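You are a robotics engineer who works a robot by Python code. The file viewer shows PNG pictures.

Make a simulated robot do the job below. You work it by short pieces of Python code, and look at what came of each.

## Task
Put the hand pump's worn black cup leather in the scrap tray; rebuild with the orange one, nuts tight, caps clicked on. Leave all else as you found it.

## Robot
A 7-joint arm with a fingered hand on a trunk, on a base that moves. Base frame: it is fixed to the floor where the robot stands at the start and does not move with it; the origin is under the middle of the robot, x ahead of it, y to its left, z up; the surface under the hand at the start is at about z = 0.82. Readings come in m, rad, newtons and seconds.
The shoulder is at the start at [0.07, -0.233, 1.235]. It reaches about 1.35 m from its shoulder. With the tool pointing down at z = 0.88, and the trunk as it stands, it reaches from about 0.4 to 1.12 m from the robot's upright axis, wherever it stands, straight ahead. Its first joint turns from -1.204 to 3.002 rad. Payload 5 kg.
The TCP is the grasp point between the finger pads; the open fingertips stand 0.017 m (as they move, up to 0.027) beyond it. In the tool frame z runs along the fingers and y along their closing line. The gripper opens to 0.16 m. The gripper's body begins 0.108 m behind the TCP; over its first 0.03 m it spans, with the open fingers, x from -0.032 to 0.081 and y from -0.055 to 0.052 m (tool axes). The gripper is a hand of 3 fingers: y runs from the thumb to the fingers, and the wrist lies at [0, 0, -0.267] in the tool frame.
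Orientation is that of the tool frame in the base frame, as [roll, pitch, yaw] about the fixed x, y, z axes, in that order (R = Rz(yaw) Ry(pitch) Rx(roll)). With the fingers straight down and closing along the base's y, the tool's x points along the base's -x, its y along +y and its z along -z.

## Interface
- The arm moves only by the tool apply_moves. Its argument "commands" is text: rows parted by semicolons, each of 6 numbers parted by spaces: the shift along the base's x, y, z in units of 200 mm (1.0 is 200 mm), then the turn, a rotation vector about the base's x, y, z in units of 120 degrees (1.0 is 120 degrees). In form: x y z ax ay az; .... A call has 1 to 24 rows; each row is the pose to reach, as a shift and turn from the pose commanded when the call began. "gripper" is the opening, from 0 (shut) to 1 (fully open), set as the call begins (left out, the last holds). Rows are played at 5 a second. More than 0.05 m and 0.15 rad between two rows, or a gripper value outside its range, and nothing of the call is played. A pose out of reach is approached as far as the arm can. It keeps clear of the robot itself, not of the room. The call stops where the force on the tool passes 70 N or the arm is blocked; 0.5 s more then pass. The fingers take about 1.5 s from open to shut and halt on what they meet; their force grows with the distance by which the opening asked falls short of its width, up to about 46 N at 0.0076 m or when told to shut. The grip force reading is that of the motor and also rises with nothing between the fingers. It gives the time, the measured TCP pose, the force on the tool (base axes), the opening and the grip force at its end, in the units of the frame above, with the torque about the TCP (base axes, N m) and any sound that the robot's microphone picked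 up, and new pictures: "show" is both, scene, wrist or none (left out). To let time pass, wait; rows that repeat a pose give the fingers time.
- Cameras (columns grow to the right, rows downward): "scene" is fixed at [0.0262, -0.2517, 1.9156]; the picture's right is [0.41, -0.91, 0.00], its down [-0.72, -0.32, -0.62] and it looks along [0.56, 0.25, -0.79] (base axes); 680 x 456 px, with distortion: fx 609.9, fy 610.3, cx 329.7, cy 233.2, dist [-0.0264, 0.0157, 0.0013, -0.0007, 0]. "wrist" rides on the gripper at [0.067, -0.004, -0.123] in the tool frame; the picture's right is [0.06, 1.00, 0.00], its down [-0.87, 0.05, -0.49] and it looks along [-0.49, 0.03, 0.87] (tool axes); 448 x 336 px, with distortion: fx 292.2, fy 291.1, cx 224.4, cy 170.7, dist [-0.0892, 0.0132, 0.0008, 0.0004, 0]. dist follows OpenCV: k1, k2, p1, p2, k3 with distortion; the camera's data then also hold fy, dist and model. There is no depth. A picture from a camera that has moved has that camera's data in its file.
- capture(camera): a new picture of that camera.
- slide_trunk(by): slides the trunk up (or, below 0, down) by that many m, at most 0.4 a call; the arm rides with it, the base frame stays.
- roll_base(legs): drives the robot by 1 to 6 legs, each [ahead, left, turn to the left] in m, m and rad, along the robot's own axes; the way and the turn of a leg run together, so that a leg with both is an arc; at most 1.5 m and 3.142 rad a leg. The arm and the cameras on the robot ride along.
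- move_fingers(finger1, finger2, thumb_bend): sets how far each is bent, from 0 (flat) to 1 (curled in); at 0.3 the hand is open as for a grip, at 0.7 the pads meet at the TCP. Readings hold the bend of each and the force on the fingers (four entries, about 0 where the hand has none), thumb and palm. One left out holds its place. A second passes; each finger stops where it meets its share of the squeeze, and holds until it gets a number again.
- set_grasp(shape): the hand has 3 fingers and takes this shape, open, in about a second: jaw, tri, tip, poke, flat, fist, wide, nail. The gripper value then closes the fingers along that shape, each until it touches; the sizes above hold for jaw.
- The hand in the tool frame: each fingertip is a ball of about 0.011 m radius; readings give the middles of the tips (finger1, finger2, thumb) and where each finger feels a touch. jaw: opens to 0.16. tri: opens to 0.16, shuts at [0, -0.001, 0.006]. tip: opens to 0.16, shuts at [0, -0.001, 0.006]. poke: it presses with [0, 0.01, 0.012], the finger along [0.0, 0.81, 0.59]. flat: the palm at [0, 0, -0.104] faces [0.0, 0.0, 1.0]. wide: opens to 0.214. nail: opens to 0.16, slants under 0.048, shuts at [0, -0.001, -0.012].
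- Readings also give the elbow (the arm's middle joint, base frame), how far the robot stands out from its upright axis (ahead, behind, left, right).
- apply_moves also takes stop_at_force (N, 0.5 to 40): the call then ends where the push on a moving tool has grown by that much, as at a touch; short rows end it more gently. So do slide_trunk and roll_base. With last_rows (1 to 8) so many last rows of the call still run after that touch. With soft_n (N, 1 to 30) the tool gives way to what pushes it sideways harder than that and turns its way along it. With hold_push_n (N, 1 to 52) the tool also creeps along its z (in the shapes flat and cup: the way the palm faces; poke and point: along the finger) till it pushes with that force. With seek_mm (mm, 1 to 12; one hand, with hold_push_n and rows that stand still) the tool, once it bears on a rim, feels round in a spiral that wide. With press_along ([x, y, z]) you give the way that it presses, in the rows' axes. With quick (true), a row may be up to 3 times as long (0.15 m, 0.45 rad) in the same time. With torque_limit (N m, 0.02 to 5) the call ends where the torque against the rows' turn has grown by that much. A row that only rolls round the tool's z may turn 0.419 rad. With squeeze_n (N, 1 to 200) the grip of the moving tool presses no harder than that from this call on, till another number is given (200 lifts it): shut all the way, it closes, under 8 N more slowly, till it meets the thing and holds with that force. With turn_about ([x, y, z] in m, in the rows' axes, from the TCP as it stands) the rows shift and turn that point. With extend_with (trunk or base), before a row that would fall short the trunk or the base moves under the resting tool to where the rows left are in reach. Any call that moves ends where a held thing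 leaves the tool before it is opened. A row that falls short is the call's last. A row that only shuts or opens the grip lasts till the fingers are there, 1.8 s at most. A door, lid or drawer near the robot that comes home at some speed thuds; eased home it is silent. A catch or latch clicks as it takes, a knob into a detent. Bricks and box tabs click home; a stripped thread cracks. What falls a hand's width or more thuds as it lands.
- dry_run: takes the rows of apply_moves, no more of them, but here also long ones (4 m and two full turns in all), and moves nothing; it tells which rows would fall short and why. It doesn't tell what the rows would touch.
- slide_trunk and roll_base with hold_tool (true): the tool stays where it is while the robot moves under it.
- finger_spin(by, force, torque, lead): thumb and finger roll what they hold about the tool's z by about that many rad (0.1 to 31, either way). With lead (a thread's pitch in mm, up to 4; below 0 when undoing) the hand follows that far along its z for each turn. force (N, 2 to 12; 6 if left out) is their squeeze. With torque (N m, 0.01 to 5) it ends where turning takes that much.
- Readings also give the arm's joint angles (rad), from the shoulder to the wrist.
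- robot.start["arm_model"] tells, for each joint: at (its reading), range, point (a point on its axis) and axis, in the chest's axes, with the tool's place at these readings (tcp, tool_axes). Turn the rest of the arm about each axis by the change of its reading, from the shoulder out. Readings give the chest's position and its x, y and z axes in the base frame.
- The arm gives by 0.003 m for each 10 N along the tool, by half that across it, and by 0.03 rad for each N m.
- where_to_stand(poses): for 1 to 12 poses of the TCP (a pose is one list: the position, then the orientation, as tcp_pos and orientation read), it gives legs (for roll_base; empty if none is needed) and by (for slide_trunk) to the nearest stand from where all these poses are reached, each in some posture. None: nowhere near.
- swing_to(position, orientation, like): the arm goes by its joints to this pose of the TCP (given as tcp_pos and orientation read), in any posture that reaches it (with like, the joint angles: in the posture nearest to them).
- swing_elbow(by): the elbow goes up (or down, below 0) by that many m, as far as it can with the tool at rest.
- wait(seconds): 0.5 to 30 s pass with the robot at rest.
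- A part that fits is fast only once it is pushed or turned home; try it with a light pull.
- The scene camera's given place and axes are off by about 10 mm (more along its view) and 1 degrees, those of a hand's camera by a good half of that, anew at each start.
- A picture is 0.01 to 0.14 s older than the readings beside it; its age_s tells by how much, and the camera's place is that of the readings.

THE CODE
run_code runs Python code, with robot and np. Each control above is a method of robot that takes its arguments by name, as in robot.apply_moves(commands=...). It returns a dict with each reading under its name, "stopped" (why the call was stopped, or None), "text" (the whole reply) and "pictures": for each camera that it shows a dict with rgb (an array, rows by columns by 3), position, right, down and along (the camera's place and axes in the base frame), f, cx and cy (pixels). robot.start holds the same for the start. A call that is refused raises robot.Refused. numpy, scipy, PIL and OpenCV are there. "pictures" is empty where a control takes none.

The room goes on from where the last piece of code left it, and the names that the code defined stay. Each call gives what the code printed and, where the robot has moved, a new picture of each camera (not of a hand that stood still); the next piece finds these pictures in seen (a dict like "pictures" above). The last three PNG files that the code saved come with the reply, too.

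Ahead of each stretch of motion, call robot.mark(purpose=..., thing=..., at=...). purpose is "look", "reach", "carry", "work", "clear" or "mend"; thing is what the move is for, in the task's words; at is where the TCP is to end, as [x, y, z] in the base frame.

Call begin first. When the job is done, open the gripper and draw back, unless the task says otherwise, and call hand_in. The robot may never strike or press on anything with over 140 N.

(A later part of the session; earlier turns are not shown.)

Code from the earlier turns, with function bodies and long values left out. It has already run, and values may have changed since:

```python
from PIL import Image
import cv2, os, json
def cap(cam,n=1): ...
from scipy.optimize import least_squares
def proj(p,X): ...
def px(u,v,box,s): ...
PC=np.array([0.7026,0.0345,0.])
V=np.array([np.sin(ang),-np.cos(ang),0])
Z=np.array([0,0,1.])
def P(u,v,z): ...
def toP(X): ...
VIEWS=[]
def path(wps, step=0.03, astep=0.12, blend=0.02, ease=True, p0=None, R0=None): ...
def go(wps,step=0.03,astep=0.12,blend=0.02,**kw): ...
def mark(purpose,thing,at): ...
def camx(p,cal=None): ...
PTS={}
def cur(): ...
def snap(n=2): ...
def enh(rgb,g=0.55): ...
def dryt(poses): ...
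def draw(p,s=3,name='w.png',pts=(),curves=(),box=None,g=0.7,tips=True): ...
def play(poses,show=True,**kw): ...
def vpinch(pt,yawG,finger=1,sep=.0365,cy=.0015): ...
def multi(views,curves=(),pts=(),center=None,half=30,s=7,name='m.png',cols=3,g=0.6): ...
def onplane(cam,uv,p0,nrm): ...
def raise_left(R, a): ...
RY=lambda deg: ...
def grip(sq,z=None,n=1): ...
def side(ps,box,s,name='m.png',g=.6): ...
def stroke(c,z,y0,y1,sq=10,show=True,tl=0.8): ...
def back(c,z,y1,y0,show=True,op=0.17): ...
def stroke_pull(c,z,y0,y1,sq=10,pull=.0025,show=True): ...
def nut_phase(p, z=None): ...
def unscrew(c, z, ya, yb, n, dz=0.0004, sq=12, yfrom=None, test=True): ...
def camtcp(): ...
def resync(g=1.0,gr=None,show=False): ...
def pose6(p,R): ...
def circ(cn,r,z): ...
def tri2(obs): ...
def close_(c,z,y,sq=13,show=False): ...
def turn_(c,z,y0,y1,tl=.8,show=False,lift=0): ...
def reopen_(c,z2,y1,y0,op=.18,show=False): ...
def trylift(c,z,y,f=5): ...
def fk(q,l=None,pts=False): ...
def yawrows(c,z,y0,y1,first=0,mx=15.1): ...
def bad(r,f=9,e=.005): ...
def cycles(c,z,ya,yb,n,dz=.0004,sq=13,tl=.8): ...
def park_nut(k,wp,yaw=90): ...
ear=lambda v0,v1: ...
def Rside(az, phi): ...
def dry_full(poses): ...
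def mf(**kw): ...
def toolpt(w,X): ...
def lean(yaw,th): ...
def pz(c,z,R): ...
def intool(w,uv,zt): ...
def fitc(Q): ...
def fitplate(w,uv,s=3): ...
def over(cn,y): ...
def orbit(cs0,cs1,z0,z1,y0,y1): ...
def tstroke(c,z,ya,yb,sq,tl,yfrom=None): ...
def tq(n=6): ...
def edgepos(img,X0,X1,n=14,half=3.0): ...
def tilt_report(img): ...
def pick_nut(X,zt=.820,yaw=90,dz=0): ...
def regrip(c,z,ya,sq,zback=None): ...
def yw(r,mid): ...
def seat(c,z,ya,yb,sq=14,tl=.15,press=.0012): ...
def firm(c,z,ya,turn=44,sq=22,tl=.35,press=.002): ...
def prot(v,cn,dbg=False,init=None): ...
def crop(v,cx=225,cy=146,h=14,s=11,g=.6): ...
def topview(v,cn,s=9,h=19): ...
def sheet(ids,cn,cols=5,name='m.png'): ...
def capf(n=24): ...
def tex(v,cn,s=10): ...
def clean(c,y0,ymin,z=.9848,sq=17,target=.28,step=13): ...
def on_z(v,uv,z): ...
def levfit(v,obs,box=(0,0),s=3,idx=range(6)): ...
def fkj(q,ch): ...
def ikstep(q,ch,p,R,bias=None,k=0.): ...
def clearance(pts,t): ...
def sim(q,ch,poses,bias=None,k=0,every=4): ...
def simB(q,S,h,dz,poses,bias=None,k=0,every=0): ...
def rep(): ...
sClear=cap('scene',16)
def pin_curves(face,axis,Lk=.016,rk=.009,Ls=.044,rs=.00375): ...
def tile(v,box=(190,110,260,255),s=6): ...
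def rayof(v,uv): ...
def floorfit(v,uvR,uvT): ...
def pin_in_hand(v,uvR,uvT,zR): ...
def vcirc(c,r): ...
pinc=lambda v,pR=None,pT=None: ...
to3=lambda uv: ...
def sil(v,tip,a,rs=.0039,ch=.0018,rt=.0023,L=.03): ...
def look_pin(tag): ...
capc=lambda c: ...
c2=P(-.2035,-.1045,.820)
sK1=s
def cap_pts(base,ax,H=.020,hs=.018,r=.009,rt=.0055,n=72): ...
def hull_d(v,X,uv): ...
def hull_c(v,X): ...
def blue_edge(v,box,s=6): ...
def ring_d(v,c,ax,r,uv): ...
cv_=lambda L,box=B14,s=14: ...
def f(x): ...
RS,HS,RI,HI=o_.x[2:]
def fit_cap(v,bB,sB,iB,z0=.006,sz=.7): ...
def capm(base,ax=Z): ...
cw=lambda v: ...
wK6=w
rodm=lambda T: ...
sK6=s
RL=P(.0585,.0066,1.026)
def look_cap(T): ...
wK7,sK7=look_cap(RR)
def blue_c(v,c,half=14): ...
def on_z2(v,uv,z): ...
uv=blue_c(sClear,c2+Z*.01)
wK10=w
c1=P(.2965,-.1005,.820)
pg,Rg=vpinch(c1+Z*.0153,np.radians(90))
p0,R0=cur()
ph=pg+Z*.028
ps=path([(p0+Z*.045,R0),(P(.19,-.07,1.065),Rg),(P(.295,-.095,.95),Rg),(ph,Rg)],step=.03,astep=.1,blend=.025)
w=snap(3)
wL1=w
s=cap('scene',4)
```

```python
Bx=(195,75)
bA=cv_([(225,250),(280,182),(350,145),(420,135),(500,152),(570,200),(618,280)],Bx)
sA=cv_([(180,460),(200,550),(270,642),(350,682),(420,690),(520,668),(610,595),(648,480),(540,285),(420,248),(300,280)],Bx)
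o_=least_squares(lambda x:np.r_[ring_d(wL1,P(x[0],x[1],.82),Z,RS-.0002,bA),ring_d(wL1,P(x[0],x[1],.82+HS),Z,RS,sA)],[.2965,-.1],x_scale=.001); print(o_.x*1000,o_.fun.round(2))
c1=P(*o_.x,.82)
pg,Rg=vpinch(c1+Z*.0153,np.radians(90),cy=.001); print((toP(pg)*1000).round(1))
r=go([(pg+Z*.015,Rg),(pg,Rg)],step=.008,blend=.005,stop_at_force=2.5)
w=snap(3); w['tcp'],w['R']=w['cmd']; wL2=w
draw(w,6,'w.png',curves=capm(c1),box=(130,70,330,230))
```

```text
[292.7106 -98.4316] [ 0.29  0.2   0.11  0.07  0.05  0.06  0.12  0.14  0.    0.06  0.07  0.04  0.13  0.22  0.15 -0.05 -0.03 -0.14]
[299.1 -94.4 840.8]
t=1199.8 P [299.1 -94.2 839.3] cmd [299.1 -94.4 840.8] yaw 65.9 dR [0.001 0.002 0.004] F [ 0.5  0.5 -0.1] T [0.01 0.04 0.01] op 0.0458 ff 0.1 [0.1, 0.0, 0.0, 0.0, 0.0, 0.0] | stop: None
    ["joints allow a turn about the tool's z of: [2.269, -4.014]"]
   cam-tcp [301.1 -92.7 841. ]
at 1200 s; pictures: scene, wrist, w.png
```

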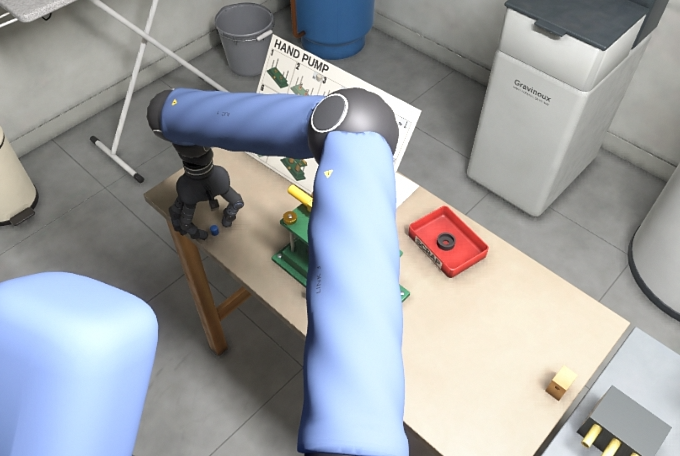

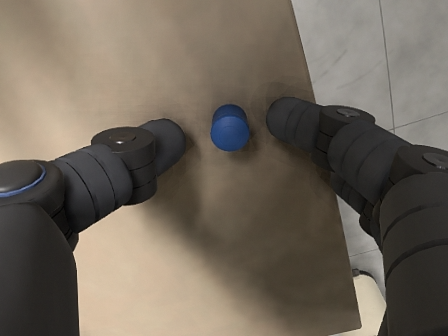

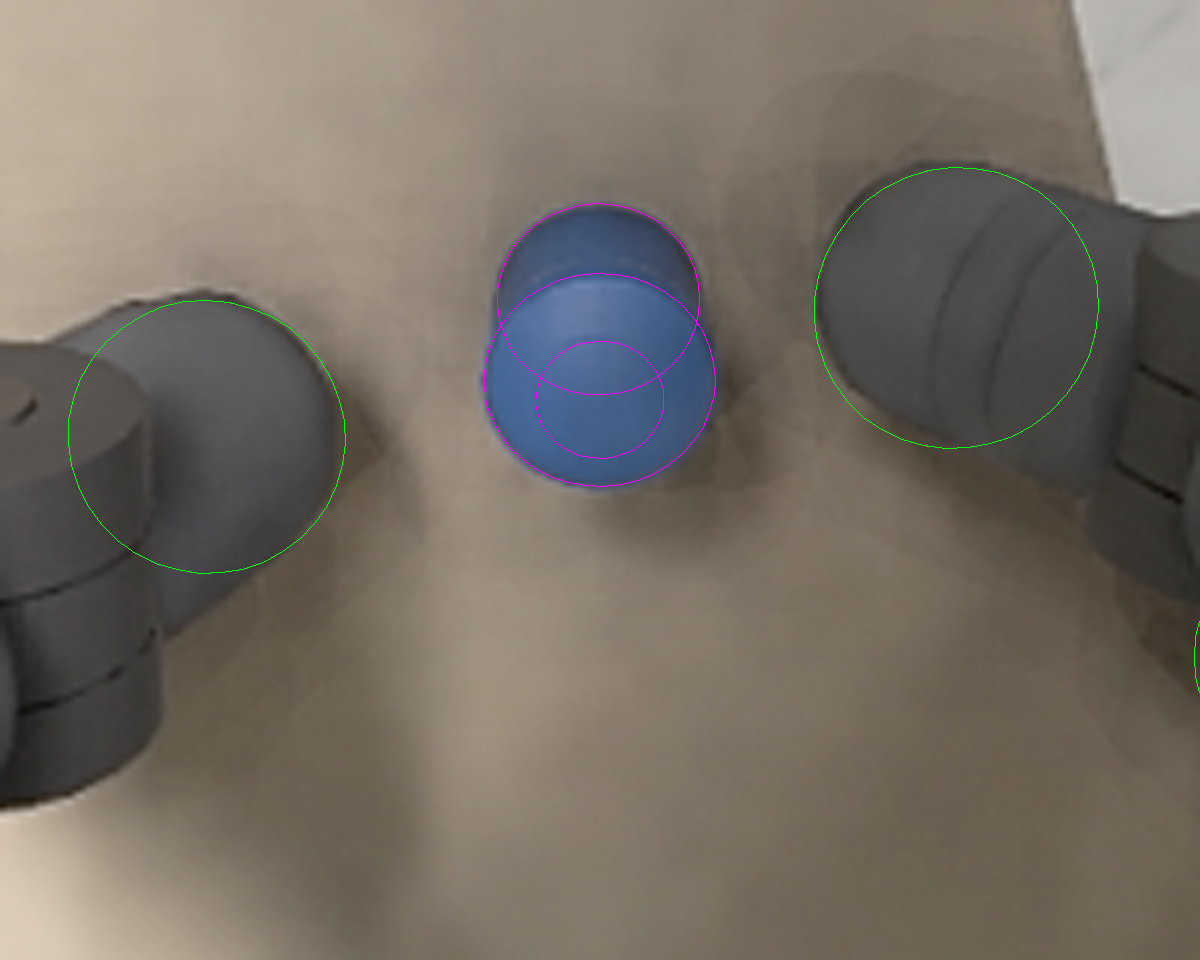

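```python
r=mf(finger1=.683,thumb_bend=.693)
w=snap(2); w['tcp'],w['R']=w['cmd']; wL3=w
draw(w,6,'w.png',curves=capm(c1),box=(130,70,330,230))
```

```text
t=1201.0 P [299.2 -94.2 839.7] cmd [299.1 -94.4 840.8] yaw 65.9 dR [0.001 0.002 0.004] F [0.8 0.2 0.3] T [ 0.   -0.02 -0.01] op 0.0195 ff 10.4 [10.4, 0.1, 0.1, 0.0, 10.5, 0.1] | stop: None
    ['mean force: [-0.04, 0.06, -0.05]', 'touch: [[0.0124, 0.0092, 0.0073], -, [0.005, -0.0058, 0.0048]]']
    bend [0.67, 0.42, 0.69] tips [[14.9, 16.3, 7.9], [-15.3, 66.6, 5.9], [0.1, -13.8, 5.1]]
   cam-tcp [301.  -92.7 841.4]
at 1201 s; pictures: scene, wrist, w.png
```

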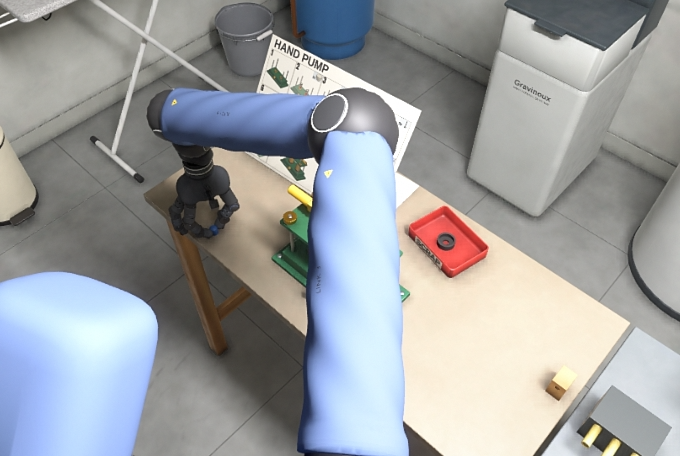

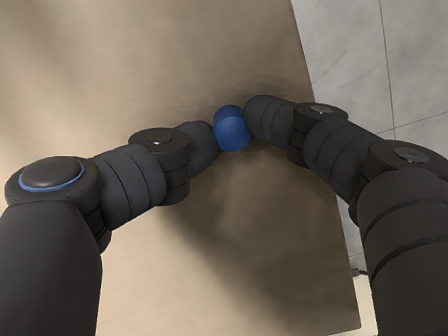

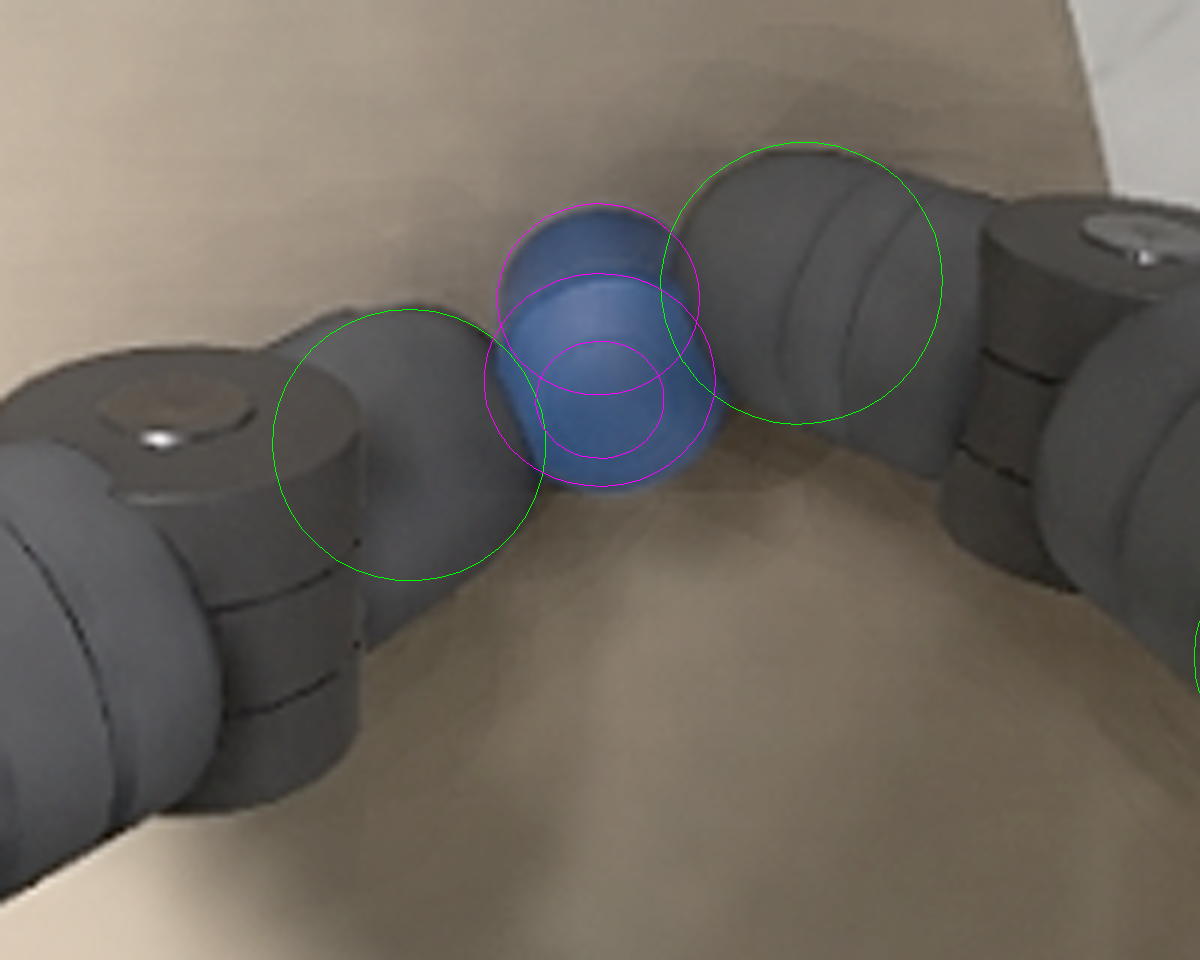

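```python
cb=np.array([.0075,.0015,.0203]); ca=np.array([0,0,-1.])
RL=P(.0583,.0072,1.026)
Rc1=RY(78); ph=RL+Z*.014-Rc1.apply(cb); print((toP(ph)*1000).round(1))
p0,R0=cur()
ps=path([(p0+Z*.05,R0),(P(.25,-.08,1.04),Rc1),(P(.13,-.02,1.08),Rc1),(ph+Z*.012,Rc1),(ph,Rc1)],step=.025,astep=.1,blend=.025)
print(len(ps),dryt(ps[:24]))
mark('carry','cap (left)',ph-Z*.029)
r=play(ps)
print(r['bend'],np.round(np.array(r['fingertips'])*1000,1).tolist())
w=snap(3); w['tcp'],w['R']=w['cmd']; wL4=w
draw(w,3,'w.png',curves=cw(w)+rodm(RL),pts=[PTS[k] for k in ('A','B','C','D','sNL','sFL','eR2','eL2')],tips=False)
draw(w,14,'w2.png',curves=cw(w)+rodm(RL),box=(195,85,265,160),tips=False,g=.6)
s=cap('scene',5); sL4=s; uv=proj(camx(s),RL+Z*.01).astype(int); draw(s,16,'s.png',curves=cw(w)+rodm(RL),box=(uv[0]-22,uv[1]-22,uv[0]+22,uv[1]+22))
```

```text
[  65.3   10.2 1060.3]
19 every row is in reach
t=1205.9 P [  66.3   10.5 1060. ] cmd [  65.3   10.2 1060.3] yaw 78.1 dR [0.003 0.003 0.002] F [-0.5  0.1 -0.8] T [ 0.04 -0.01  0.01] op 0.0192 ff 10.5 [10.2, 0.1, 0.0, 0.0, 10.1, 0.1] | stop: None
    ['touch: [[0.0117, 0.01, 0.0062], -, [0.0033, -0.0063, 0.0052]]', "joints allow a turn about the tool's z of: [2.443, -3.84]"]
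[0.67, 0.42, 0.69] [[15.4, 16.5, 6.8], [-15.3, 66.6, 5.9], [0.1, -13.8, 5.1]]
   cam-tcp [  66.2   11.1 1060.8]
at 1206 s; pictures: scene, wrist, w.png, w2.png, s.png
```

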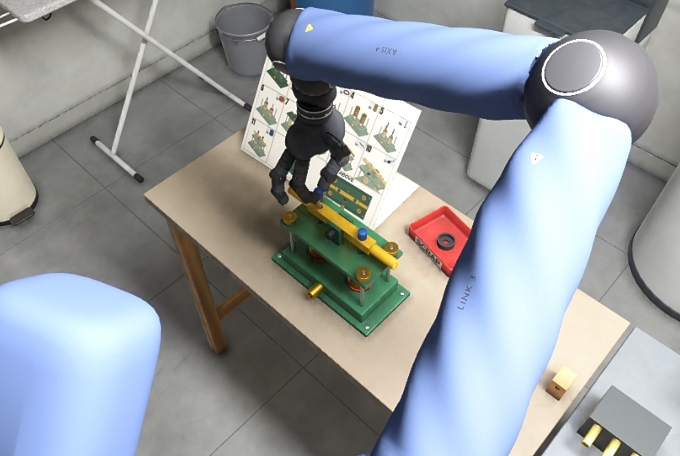

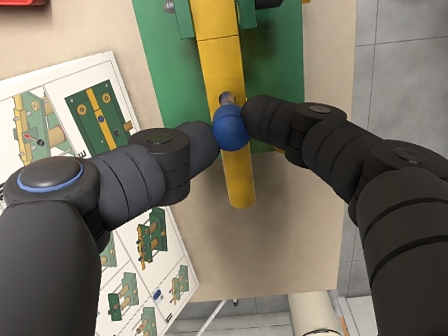

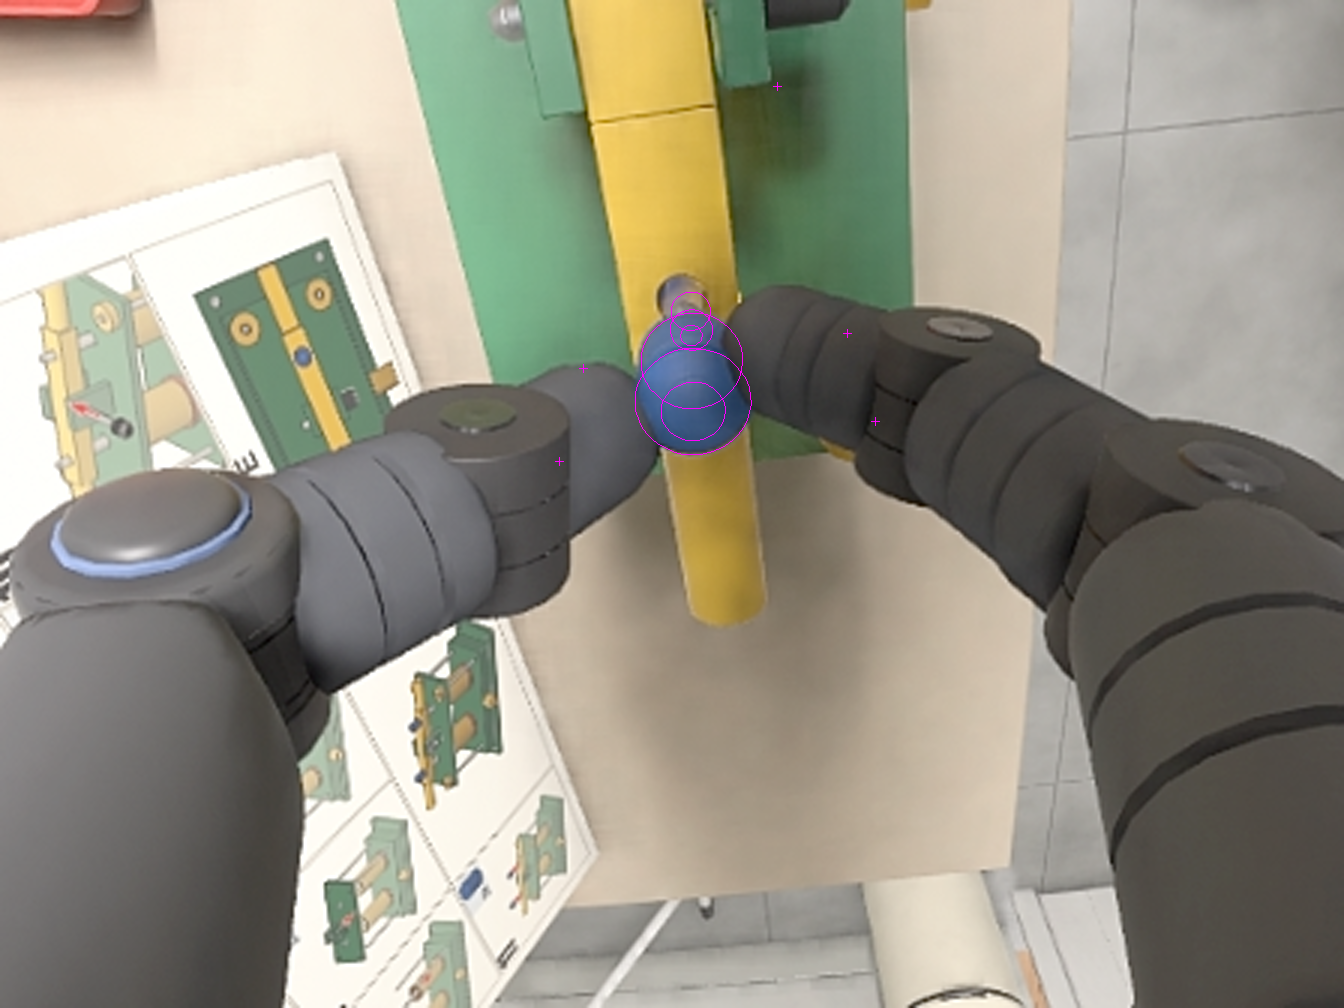

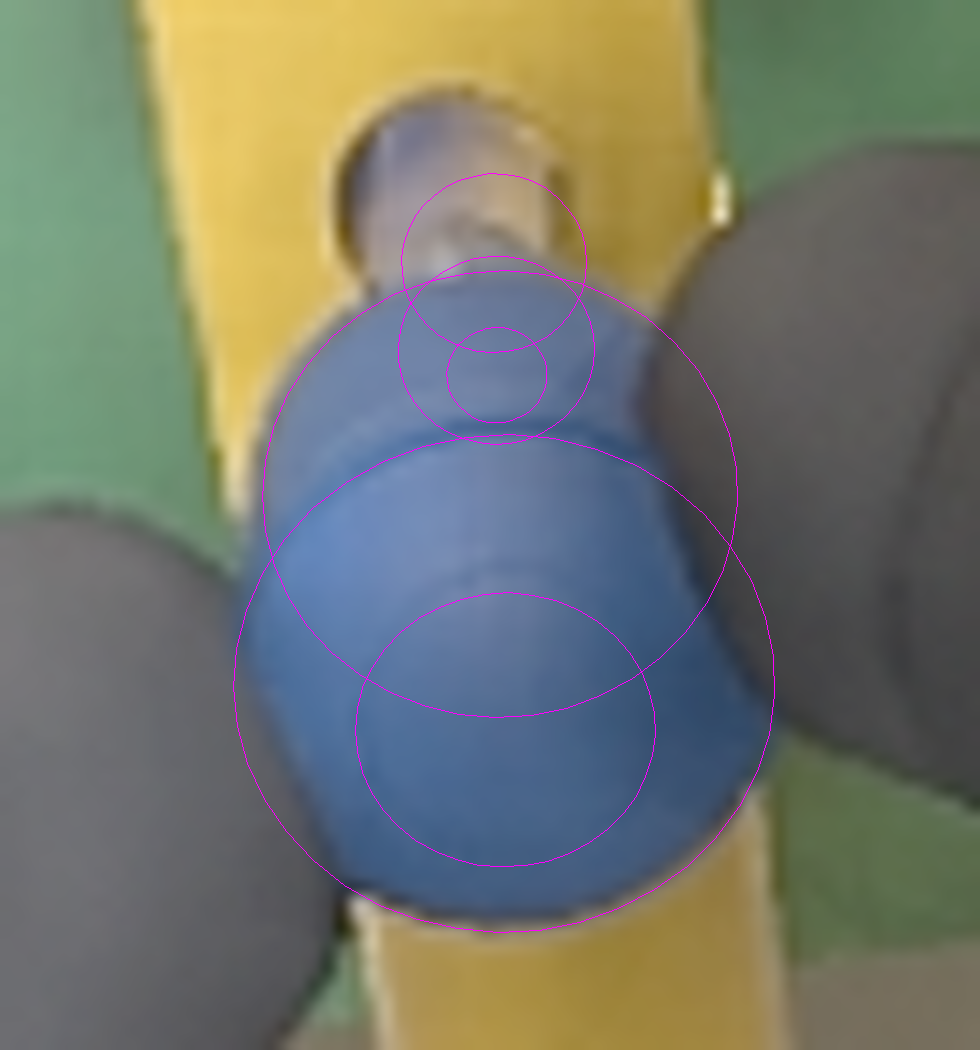

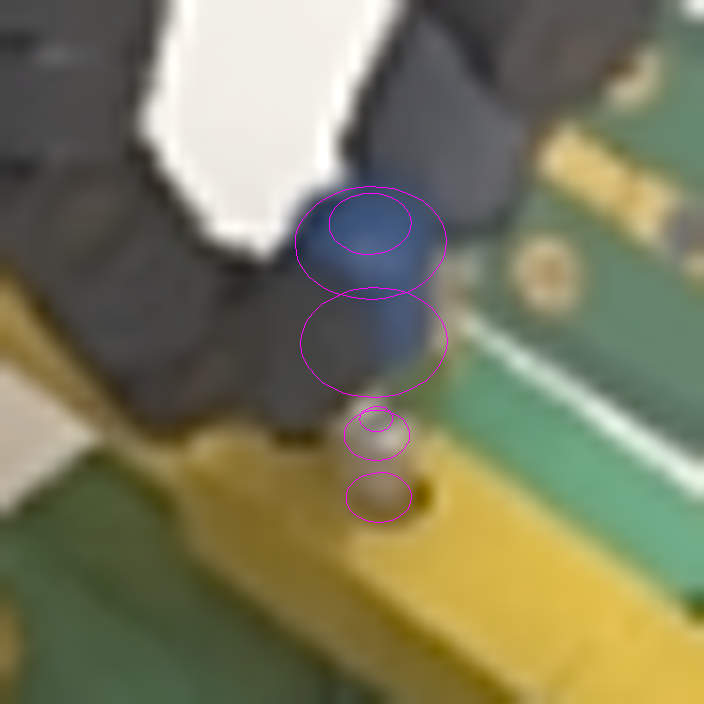

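```python
X=on_z(wL4,px(463,317,(195,85),14),1.023); print((toP(X)*1000).round(1))
cb=np.array([.0076,.0012,.0203])
p0,R0=cur(); pe=np.r_[X[:2],1.0105]-R0.apply(cb); print((toP(pe)*1000).round(1))
ps=[(np.r_[pe[:2],z],R0) for z in np.linspace(p0[2],pe[2],11)[1:]]
r=play(ps,stop_at_force=3)
print(r['bend'],np.round(np.array(r['fingertips'])*1000,1).tolist(),'cap base',(toP(cur()[0]+R0.apply(cb))*1000).round(1))
RL2=np.r_[X[:2],1.026]
wL5,sL5=look_cap(RL2)
```

```text
[  56.7    8.3 1023. ]
[  63.9   11.1 1030.8]
t=1208.2 P [  63.7   10.5 1030.5] cmd [  63.9   11.1 1030.8] yaw 78.1 dR [0.003 0.003 0.002] F [-0.3  1.1  1. ] T [0.03 0.01 0.  ] op 0.0191 ff 10.5 [10.4, 0.0, 0.0, 0.0, 10.3, 0.1] | stop: None
    ['touch: [[0.0123, 0.0097, 0.006], -, [0.0035, -0.0058, 0.0058]]', "joints allow a turn about the tool's z of: [2.443, -3.84]"]
[0.67, 0.42, 0.69] [[15.4, 16.5, 6.8], [-15.3, 66.6, 5.9], [0.1, -13.8, 5.1]] cap base [  56.7    8.3 1010.5]
   cam-tcp [  64.7   11.9 1032.4]
at 1208 s; pictures: scene, wrist, w2.png, s.png
```

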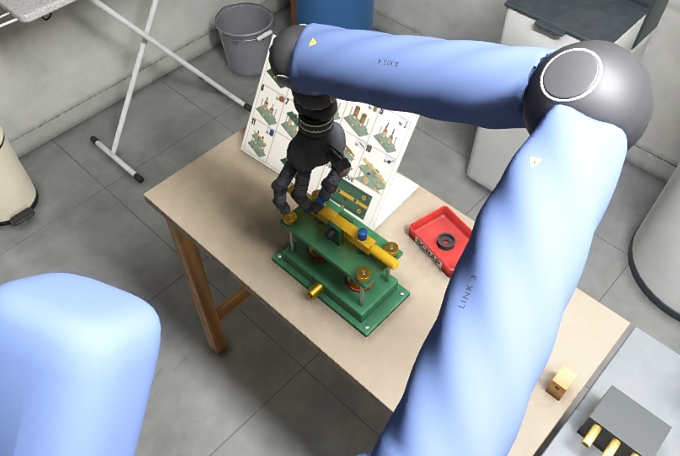

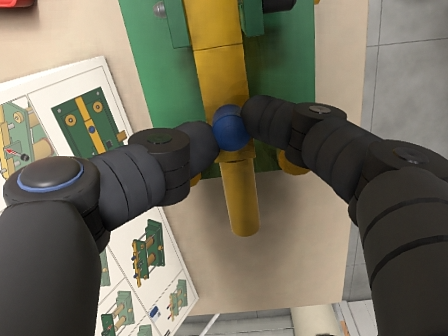

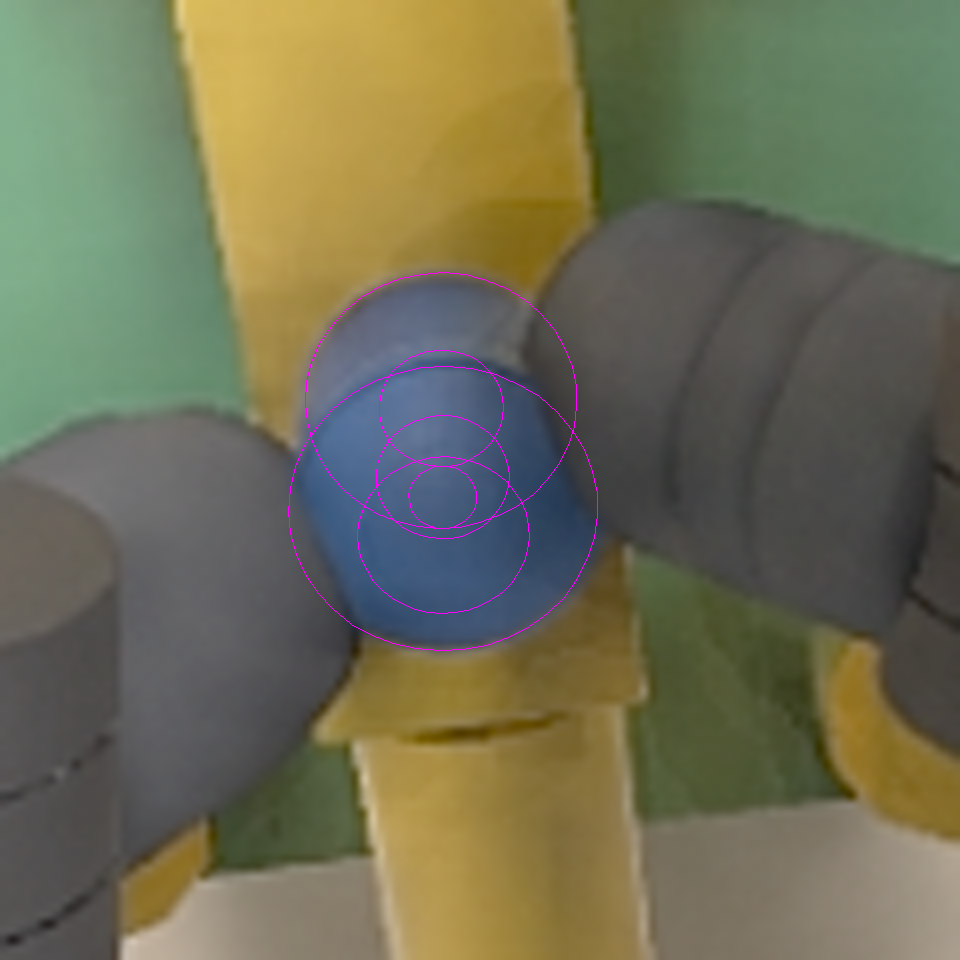

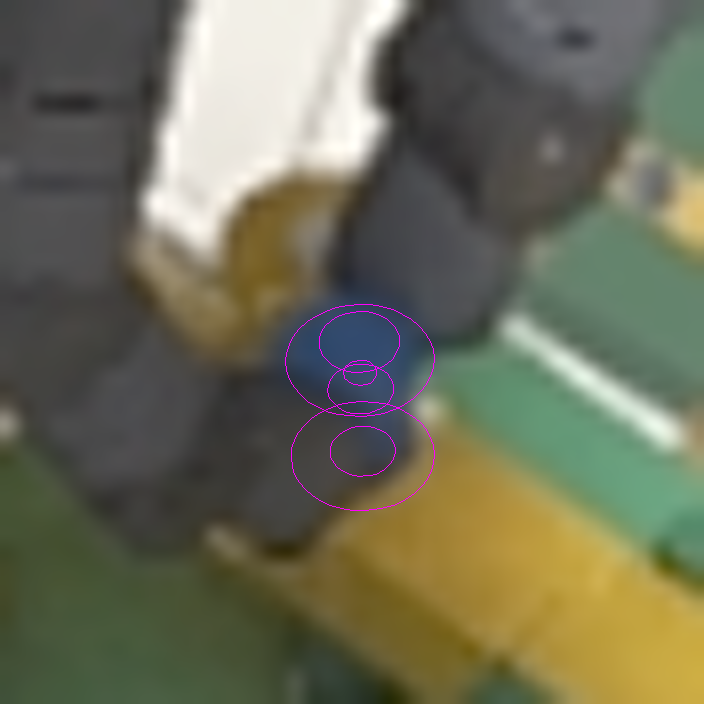

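```python
p0,R0=cur(); pN=p0.copy(); mark('work','cap (left)',p0-Z*.005)
r=play([(p0-Z*k,R0) for k in (.001,.002,.003,.004,.005)],stop_at_force=9)
print(r['bend'],np.round(np.array(r['fingertips'])*1000,1).tolist())
```

```text
t=1209.7 P [  65.    11.8 1028.9] cmd [  63.9   11.1 1025.8] yaw 78.1 dR [0.004 0.001 0.002] F [ 0.3 -0.1  6.1] T [ 0.04 -0.04 -0.02] op 0.0194 ff 7.1 [6.8, 0.0, 0.0, 0.1, 7.1, 0.0] | stop: None
    ['touch: [[0.0119, 0.0092, 0.0063], -, [0.0039, -0.0067, 0.0038]]', "joints allow a turn about the tool's z of: [2.443, -3.84]", 'heard: snap']
[0.67, 0.42, 0.69] [[14.7, 15.5, 6.3], [-15.3, 66.6, 5.9], [-0.4, -15.2, 5.1]]
at 1210 s; pictures: scene, wrist
```

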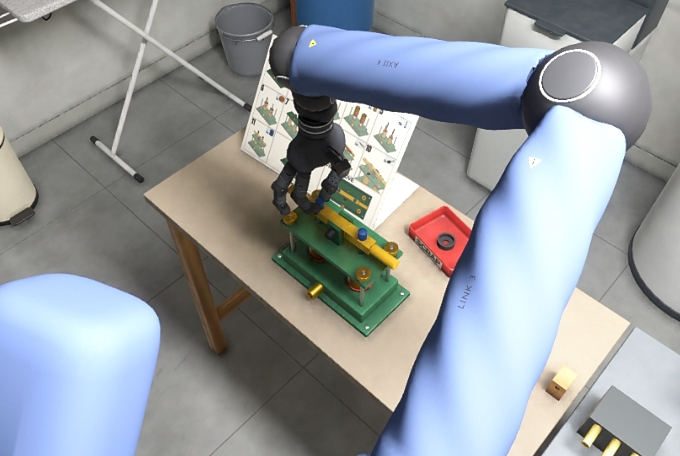

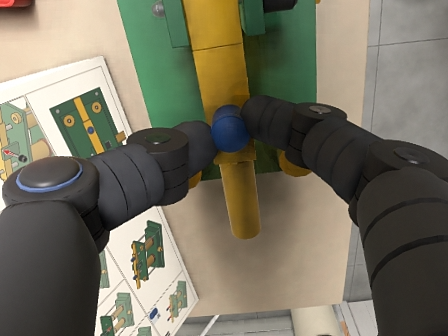

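```python
p0,R0=cur()
r=play([(p0+Z*k,R0) for k in (.003,.0048,.0061,.0061,.0061)])
print(r['bend'],np.round(np.array(r['fingertips'])*1000,1).tolist())
```

```text
t=1211.3 P [  62.8   11.1 1030. ] cmd [  63.9   11.1 1031.9] yaw 78.1 dR [0.001 0.002 0.002] F [-0.1 -0.3 -4.1] T [-0.02  0.02  0.01] op 0.0199 ff 7.3 [6.9, 0.0, 0.1, 0.0, 6.7, 0.0] | stop: None
    ['mean force: [0.13, -0.19, -4.44]', 'touch: [[0.0116, 0.0107, 0.0047], -, [0.0042, -0.0043, 0.0052]]', "joints allow a turn about the tool's z of: [2.443, -3.84]"]
[0.67, 0.42, 0.7] [[14.9, 16.6, 6.4], [-15.3, 66.6, 5.9], [0.3, -13.5, 5.7]]
at 1211 s; pictures: scene, wrist
```

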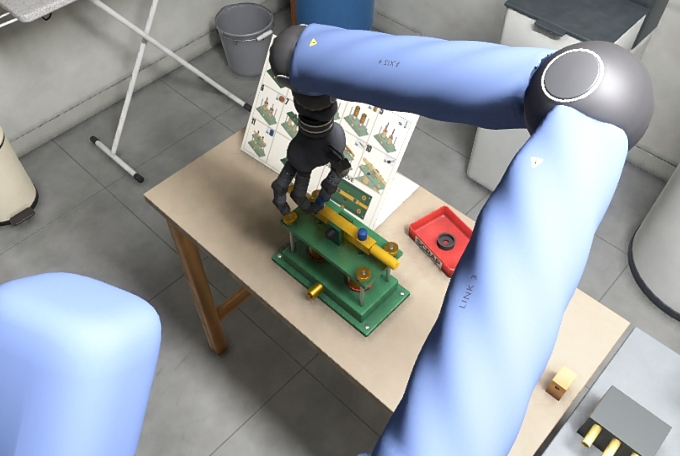

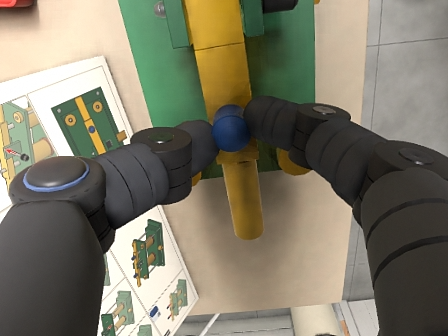

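```python
pf=P(-.32,-.15,1.12)
mark('clear','cap (left)',pf)
r=mf(finger1=.58,thumb_bend=.58)
p0,R0=cur()
ps=path([(p0+Z*.065,R0),(P(-.05,-.09,1.125),R0),(pf,R0)],step=.035,blend=.03)
print(len(ps),dryt(ps))
r=play(ps,gripper=1)
s=cap('scene',6); sEnd=s
s0=robot.start['pictures']['scene']
Image.fromarray(np.vstack([cv2.resize(np.asarray(q['rgb']),None,fx=1.7,fy=1.7,interpolation=cv2.INTER_CUBIC) for q in (s0,s)])).save('m.png')
draw(s,7,'s.png',box=(260,170,420,340),g=.85)
w=snap(3); w['tcp'],w['R']=w['cmd']; draw(w,3,'w.png',tips=False)
```

```text
t=1212.4 P [  63.9    9.5 1032.1] cmd [  63.9   11.1 1031.9] yaw 78.1 dR [0.003 0.003 0.002] F [ 0.1 -0.  -0.3] T [-0.03 -0.03  0.03] op 0.0614 ff 0.1 [0.0, 0.0, 0.0, 0.0, 0.1, 0.0] | stop: None
    ['mean force: [-0.4, -0.06, -0.83]']
    bend [0.57, 0.42, 0.57] tips [[15.3, 37.5, 5.5], [-15.3, 66.6, 5.9], [0.4, -37.7, 5.1]]
16 every row is in reach
t=1216.1 P [-319.1 -149.3 1119.4] cmd [-320. -150. 1120.] yaw 78.1 dR [0.003 0.004 0.002] F [-0.3  0.1  0.3] T [-0.01  0.05  0.01] op 0.159 ff 0.0 [0.0, 0.1, 0.1, 0.0, 0.0, 0.1] | stop: None
    ["joints allow a turn about the tool's z of: [2.269, -3.491]"]
   cam-tcp [-318.5 -148.8 1120.4]
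at 1216 s; pictures: scene, wrist, m.png, s.png, w.png
```

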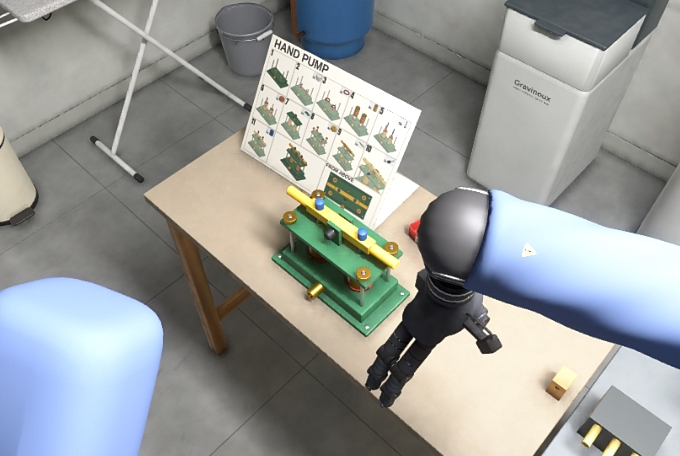

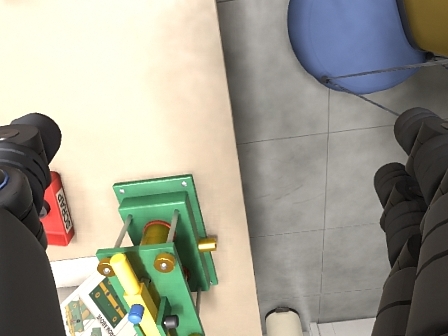

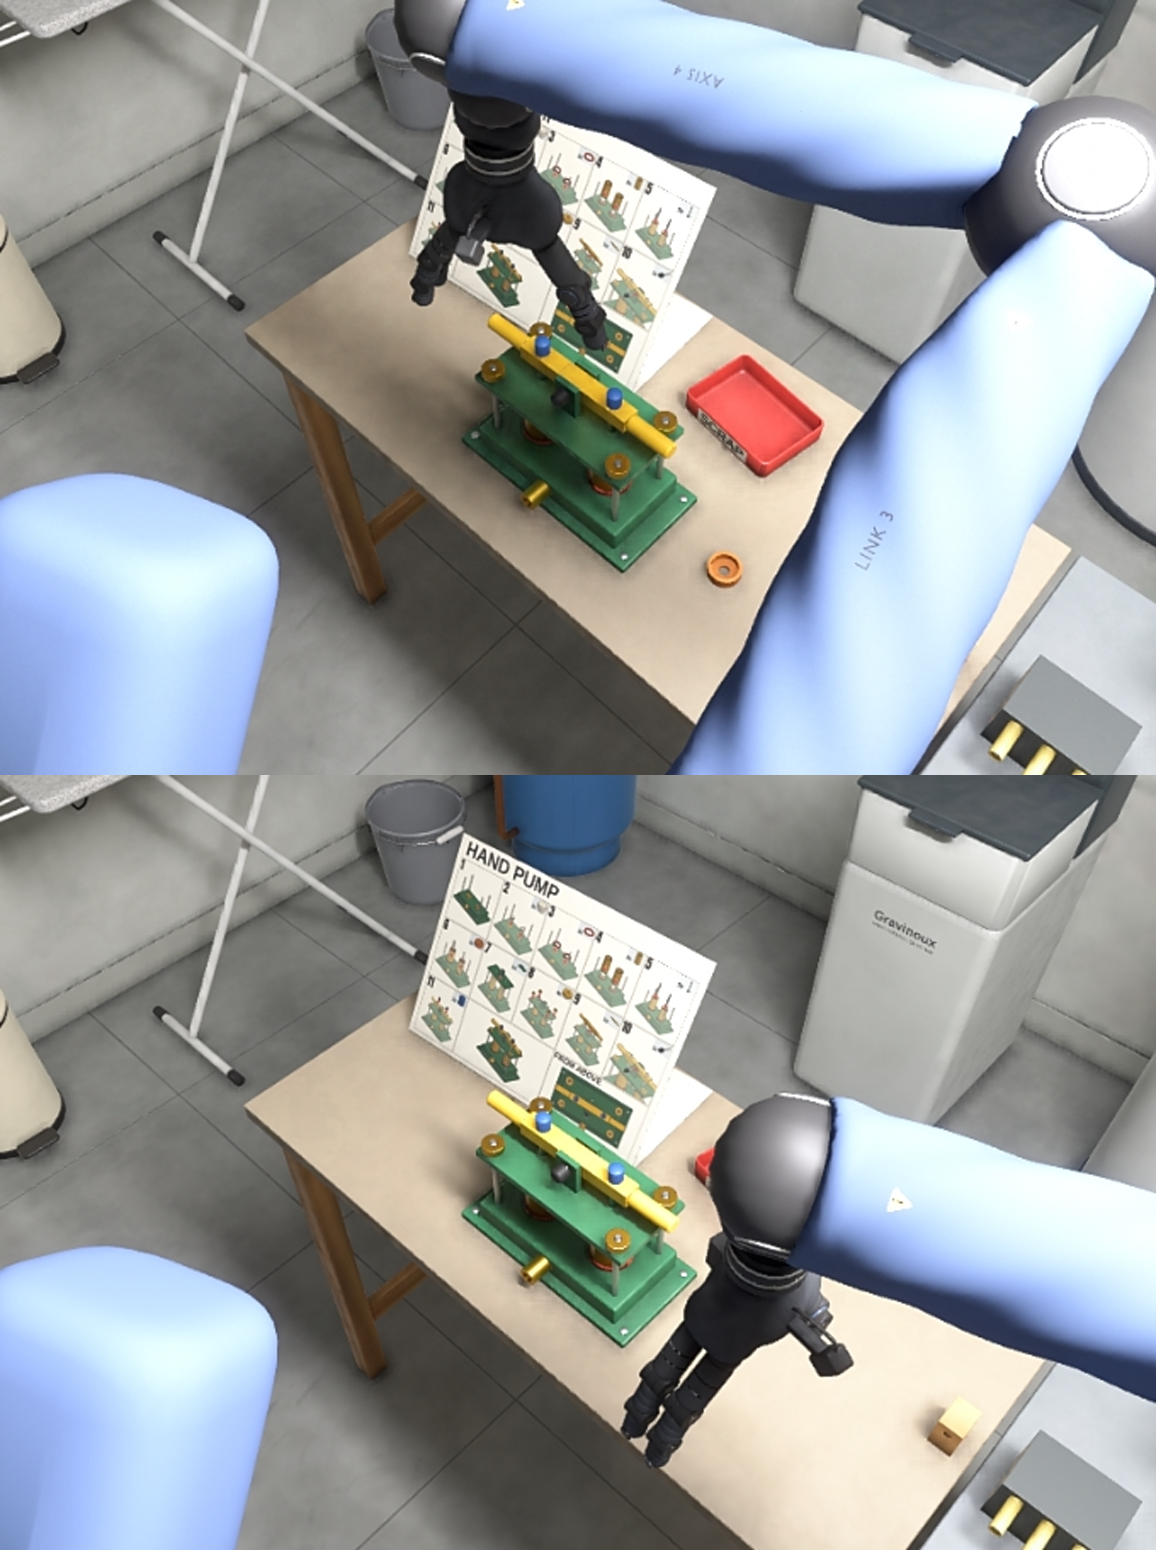

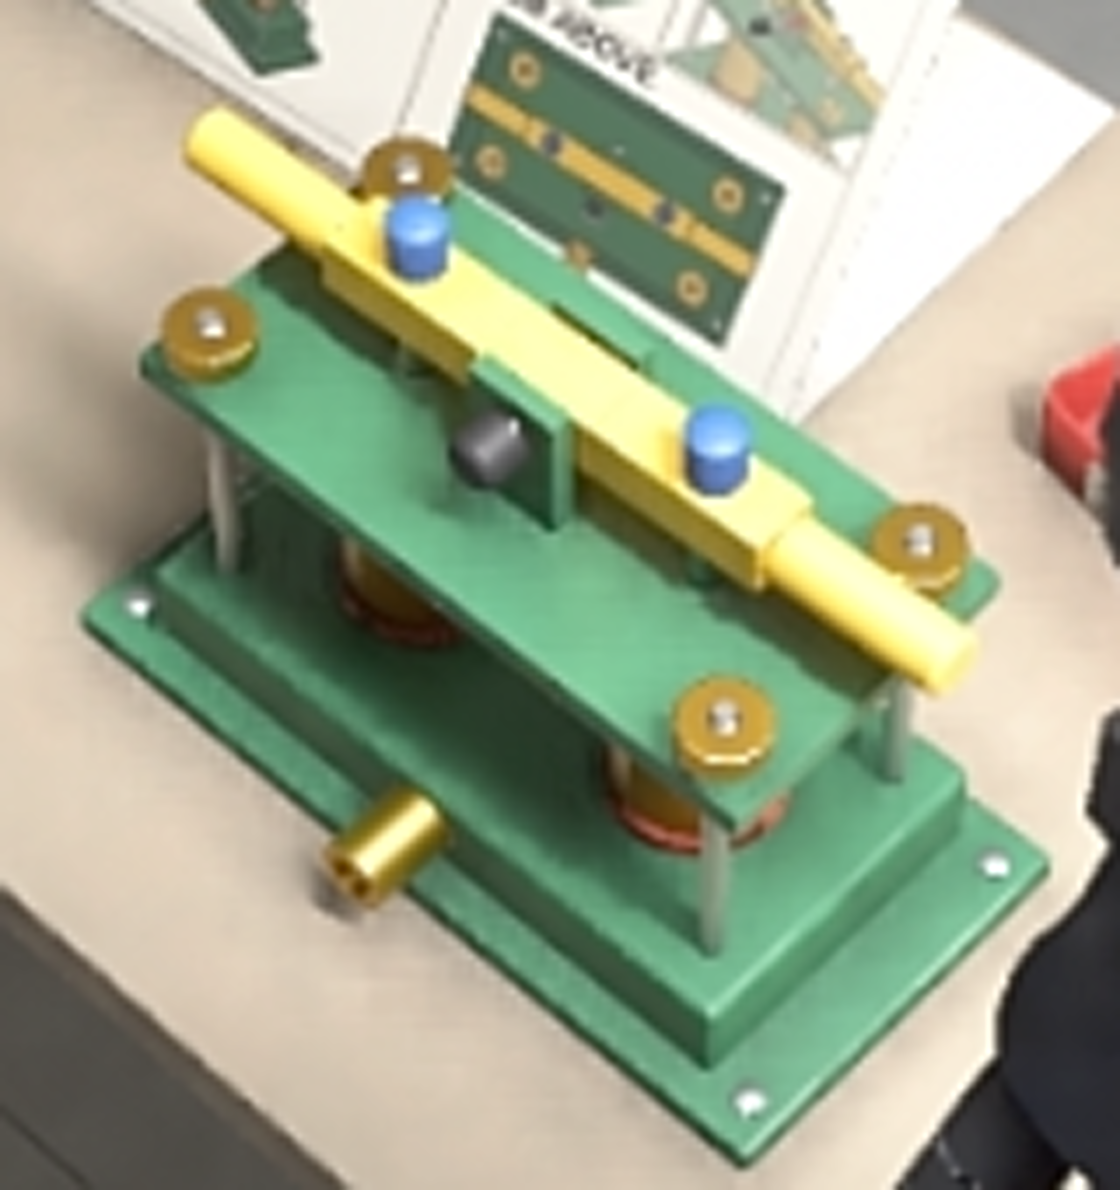

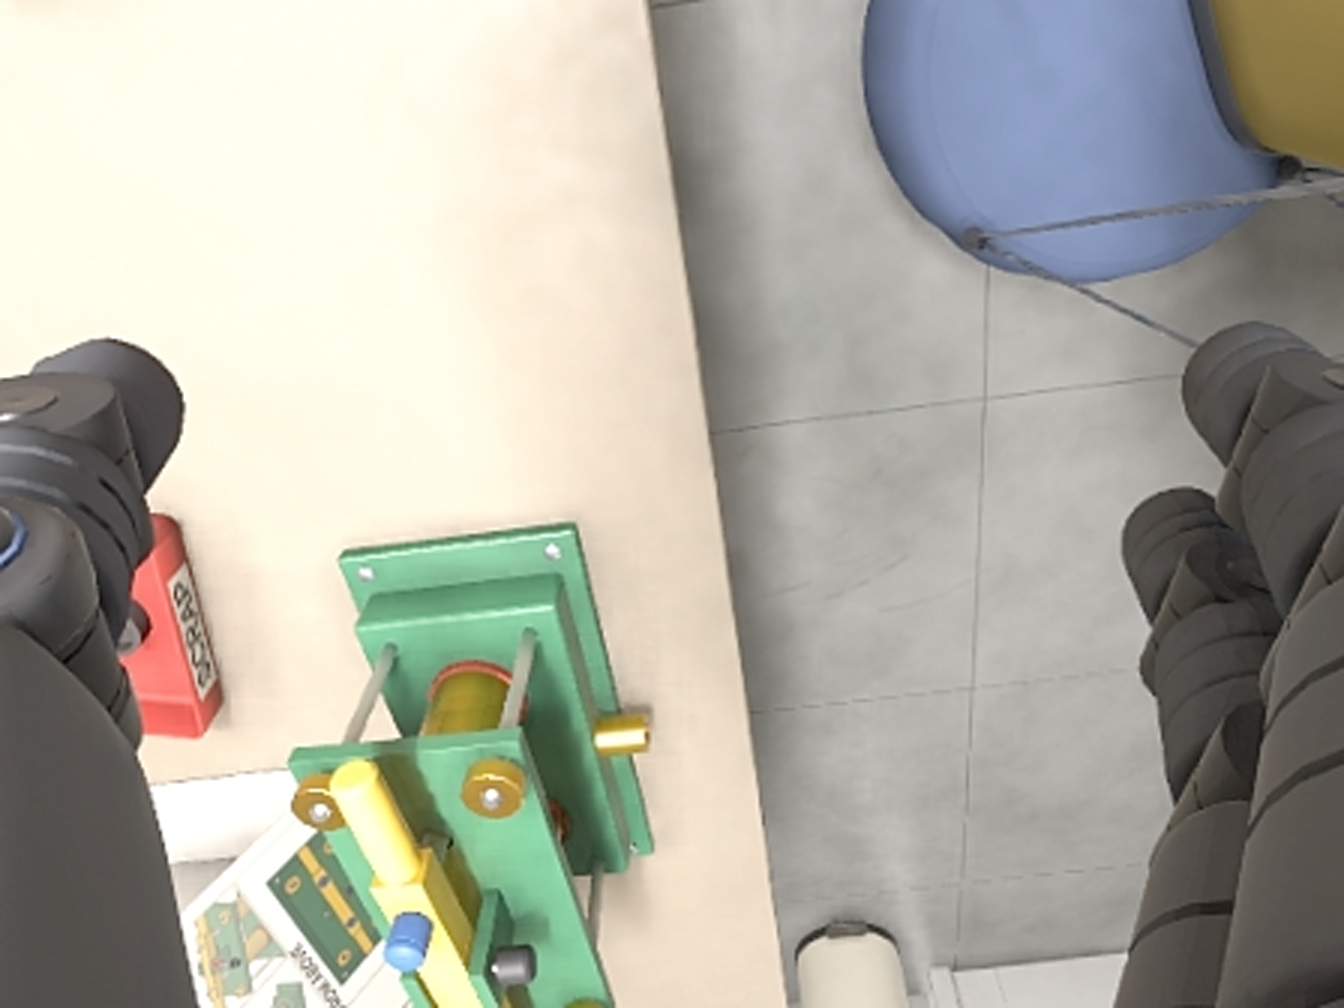

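```python
wEnd=w
kc=pin_curves(P(.0027,-.0152,1.001),V,rk=.0085,Ls=.005)
A=[]
for q in (s0,sK1,sEnd):
    q=dict(q); q['rgb']=np.asarray(q['rgb']); draw(q,16,'_a.png',curves=kc,box=(318,220,348,248),g=.6); A.append(np.array(Image.open('_a.png')))
os.remove('_a.png'); Image.fromarray(np.hstack(A)).save('m.png')
multi([VIEWS[1],VIEWS[6],wK6,wK10,wL4,wEnd],curves=kc+[np.array([P(-.0129,-.0136,1.015),P(.0183,-.0136,1.015)])],center=P(.0027,-.012,1.001),half=28,s=8,name='m2.png')
```

```text
(126, 56) (209, 0) (251, 141) (250, 164) (222, 0) (135, 280)
at 1216 s; pictures: m.png, m2.png
```

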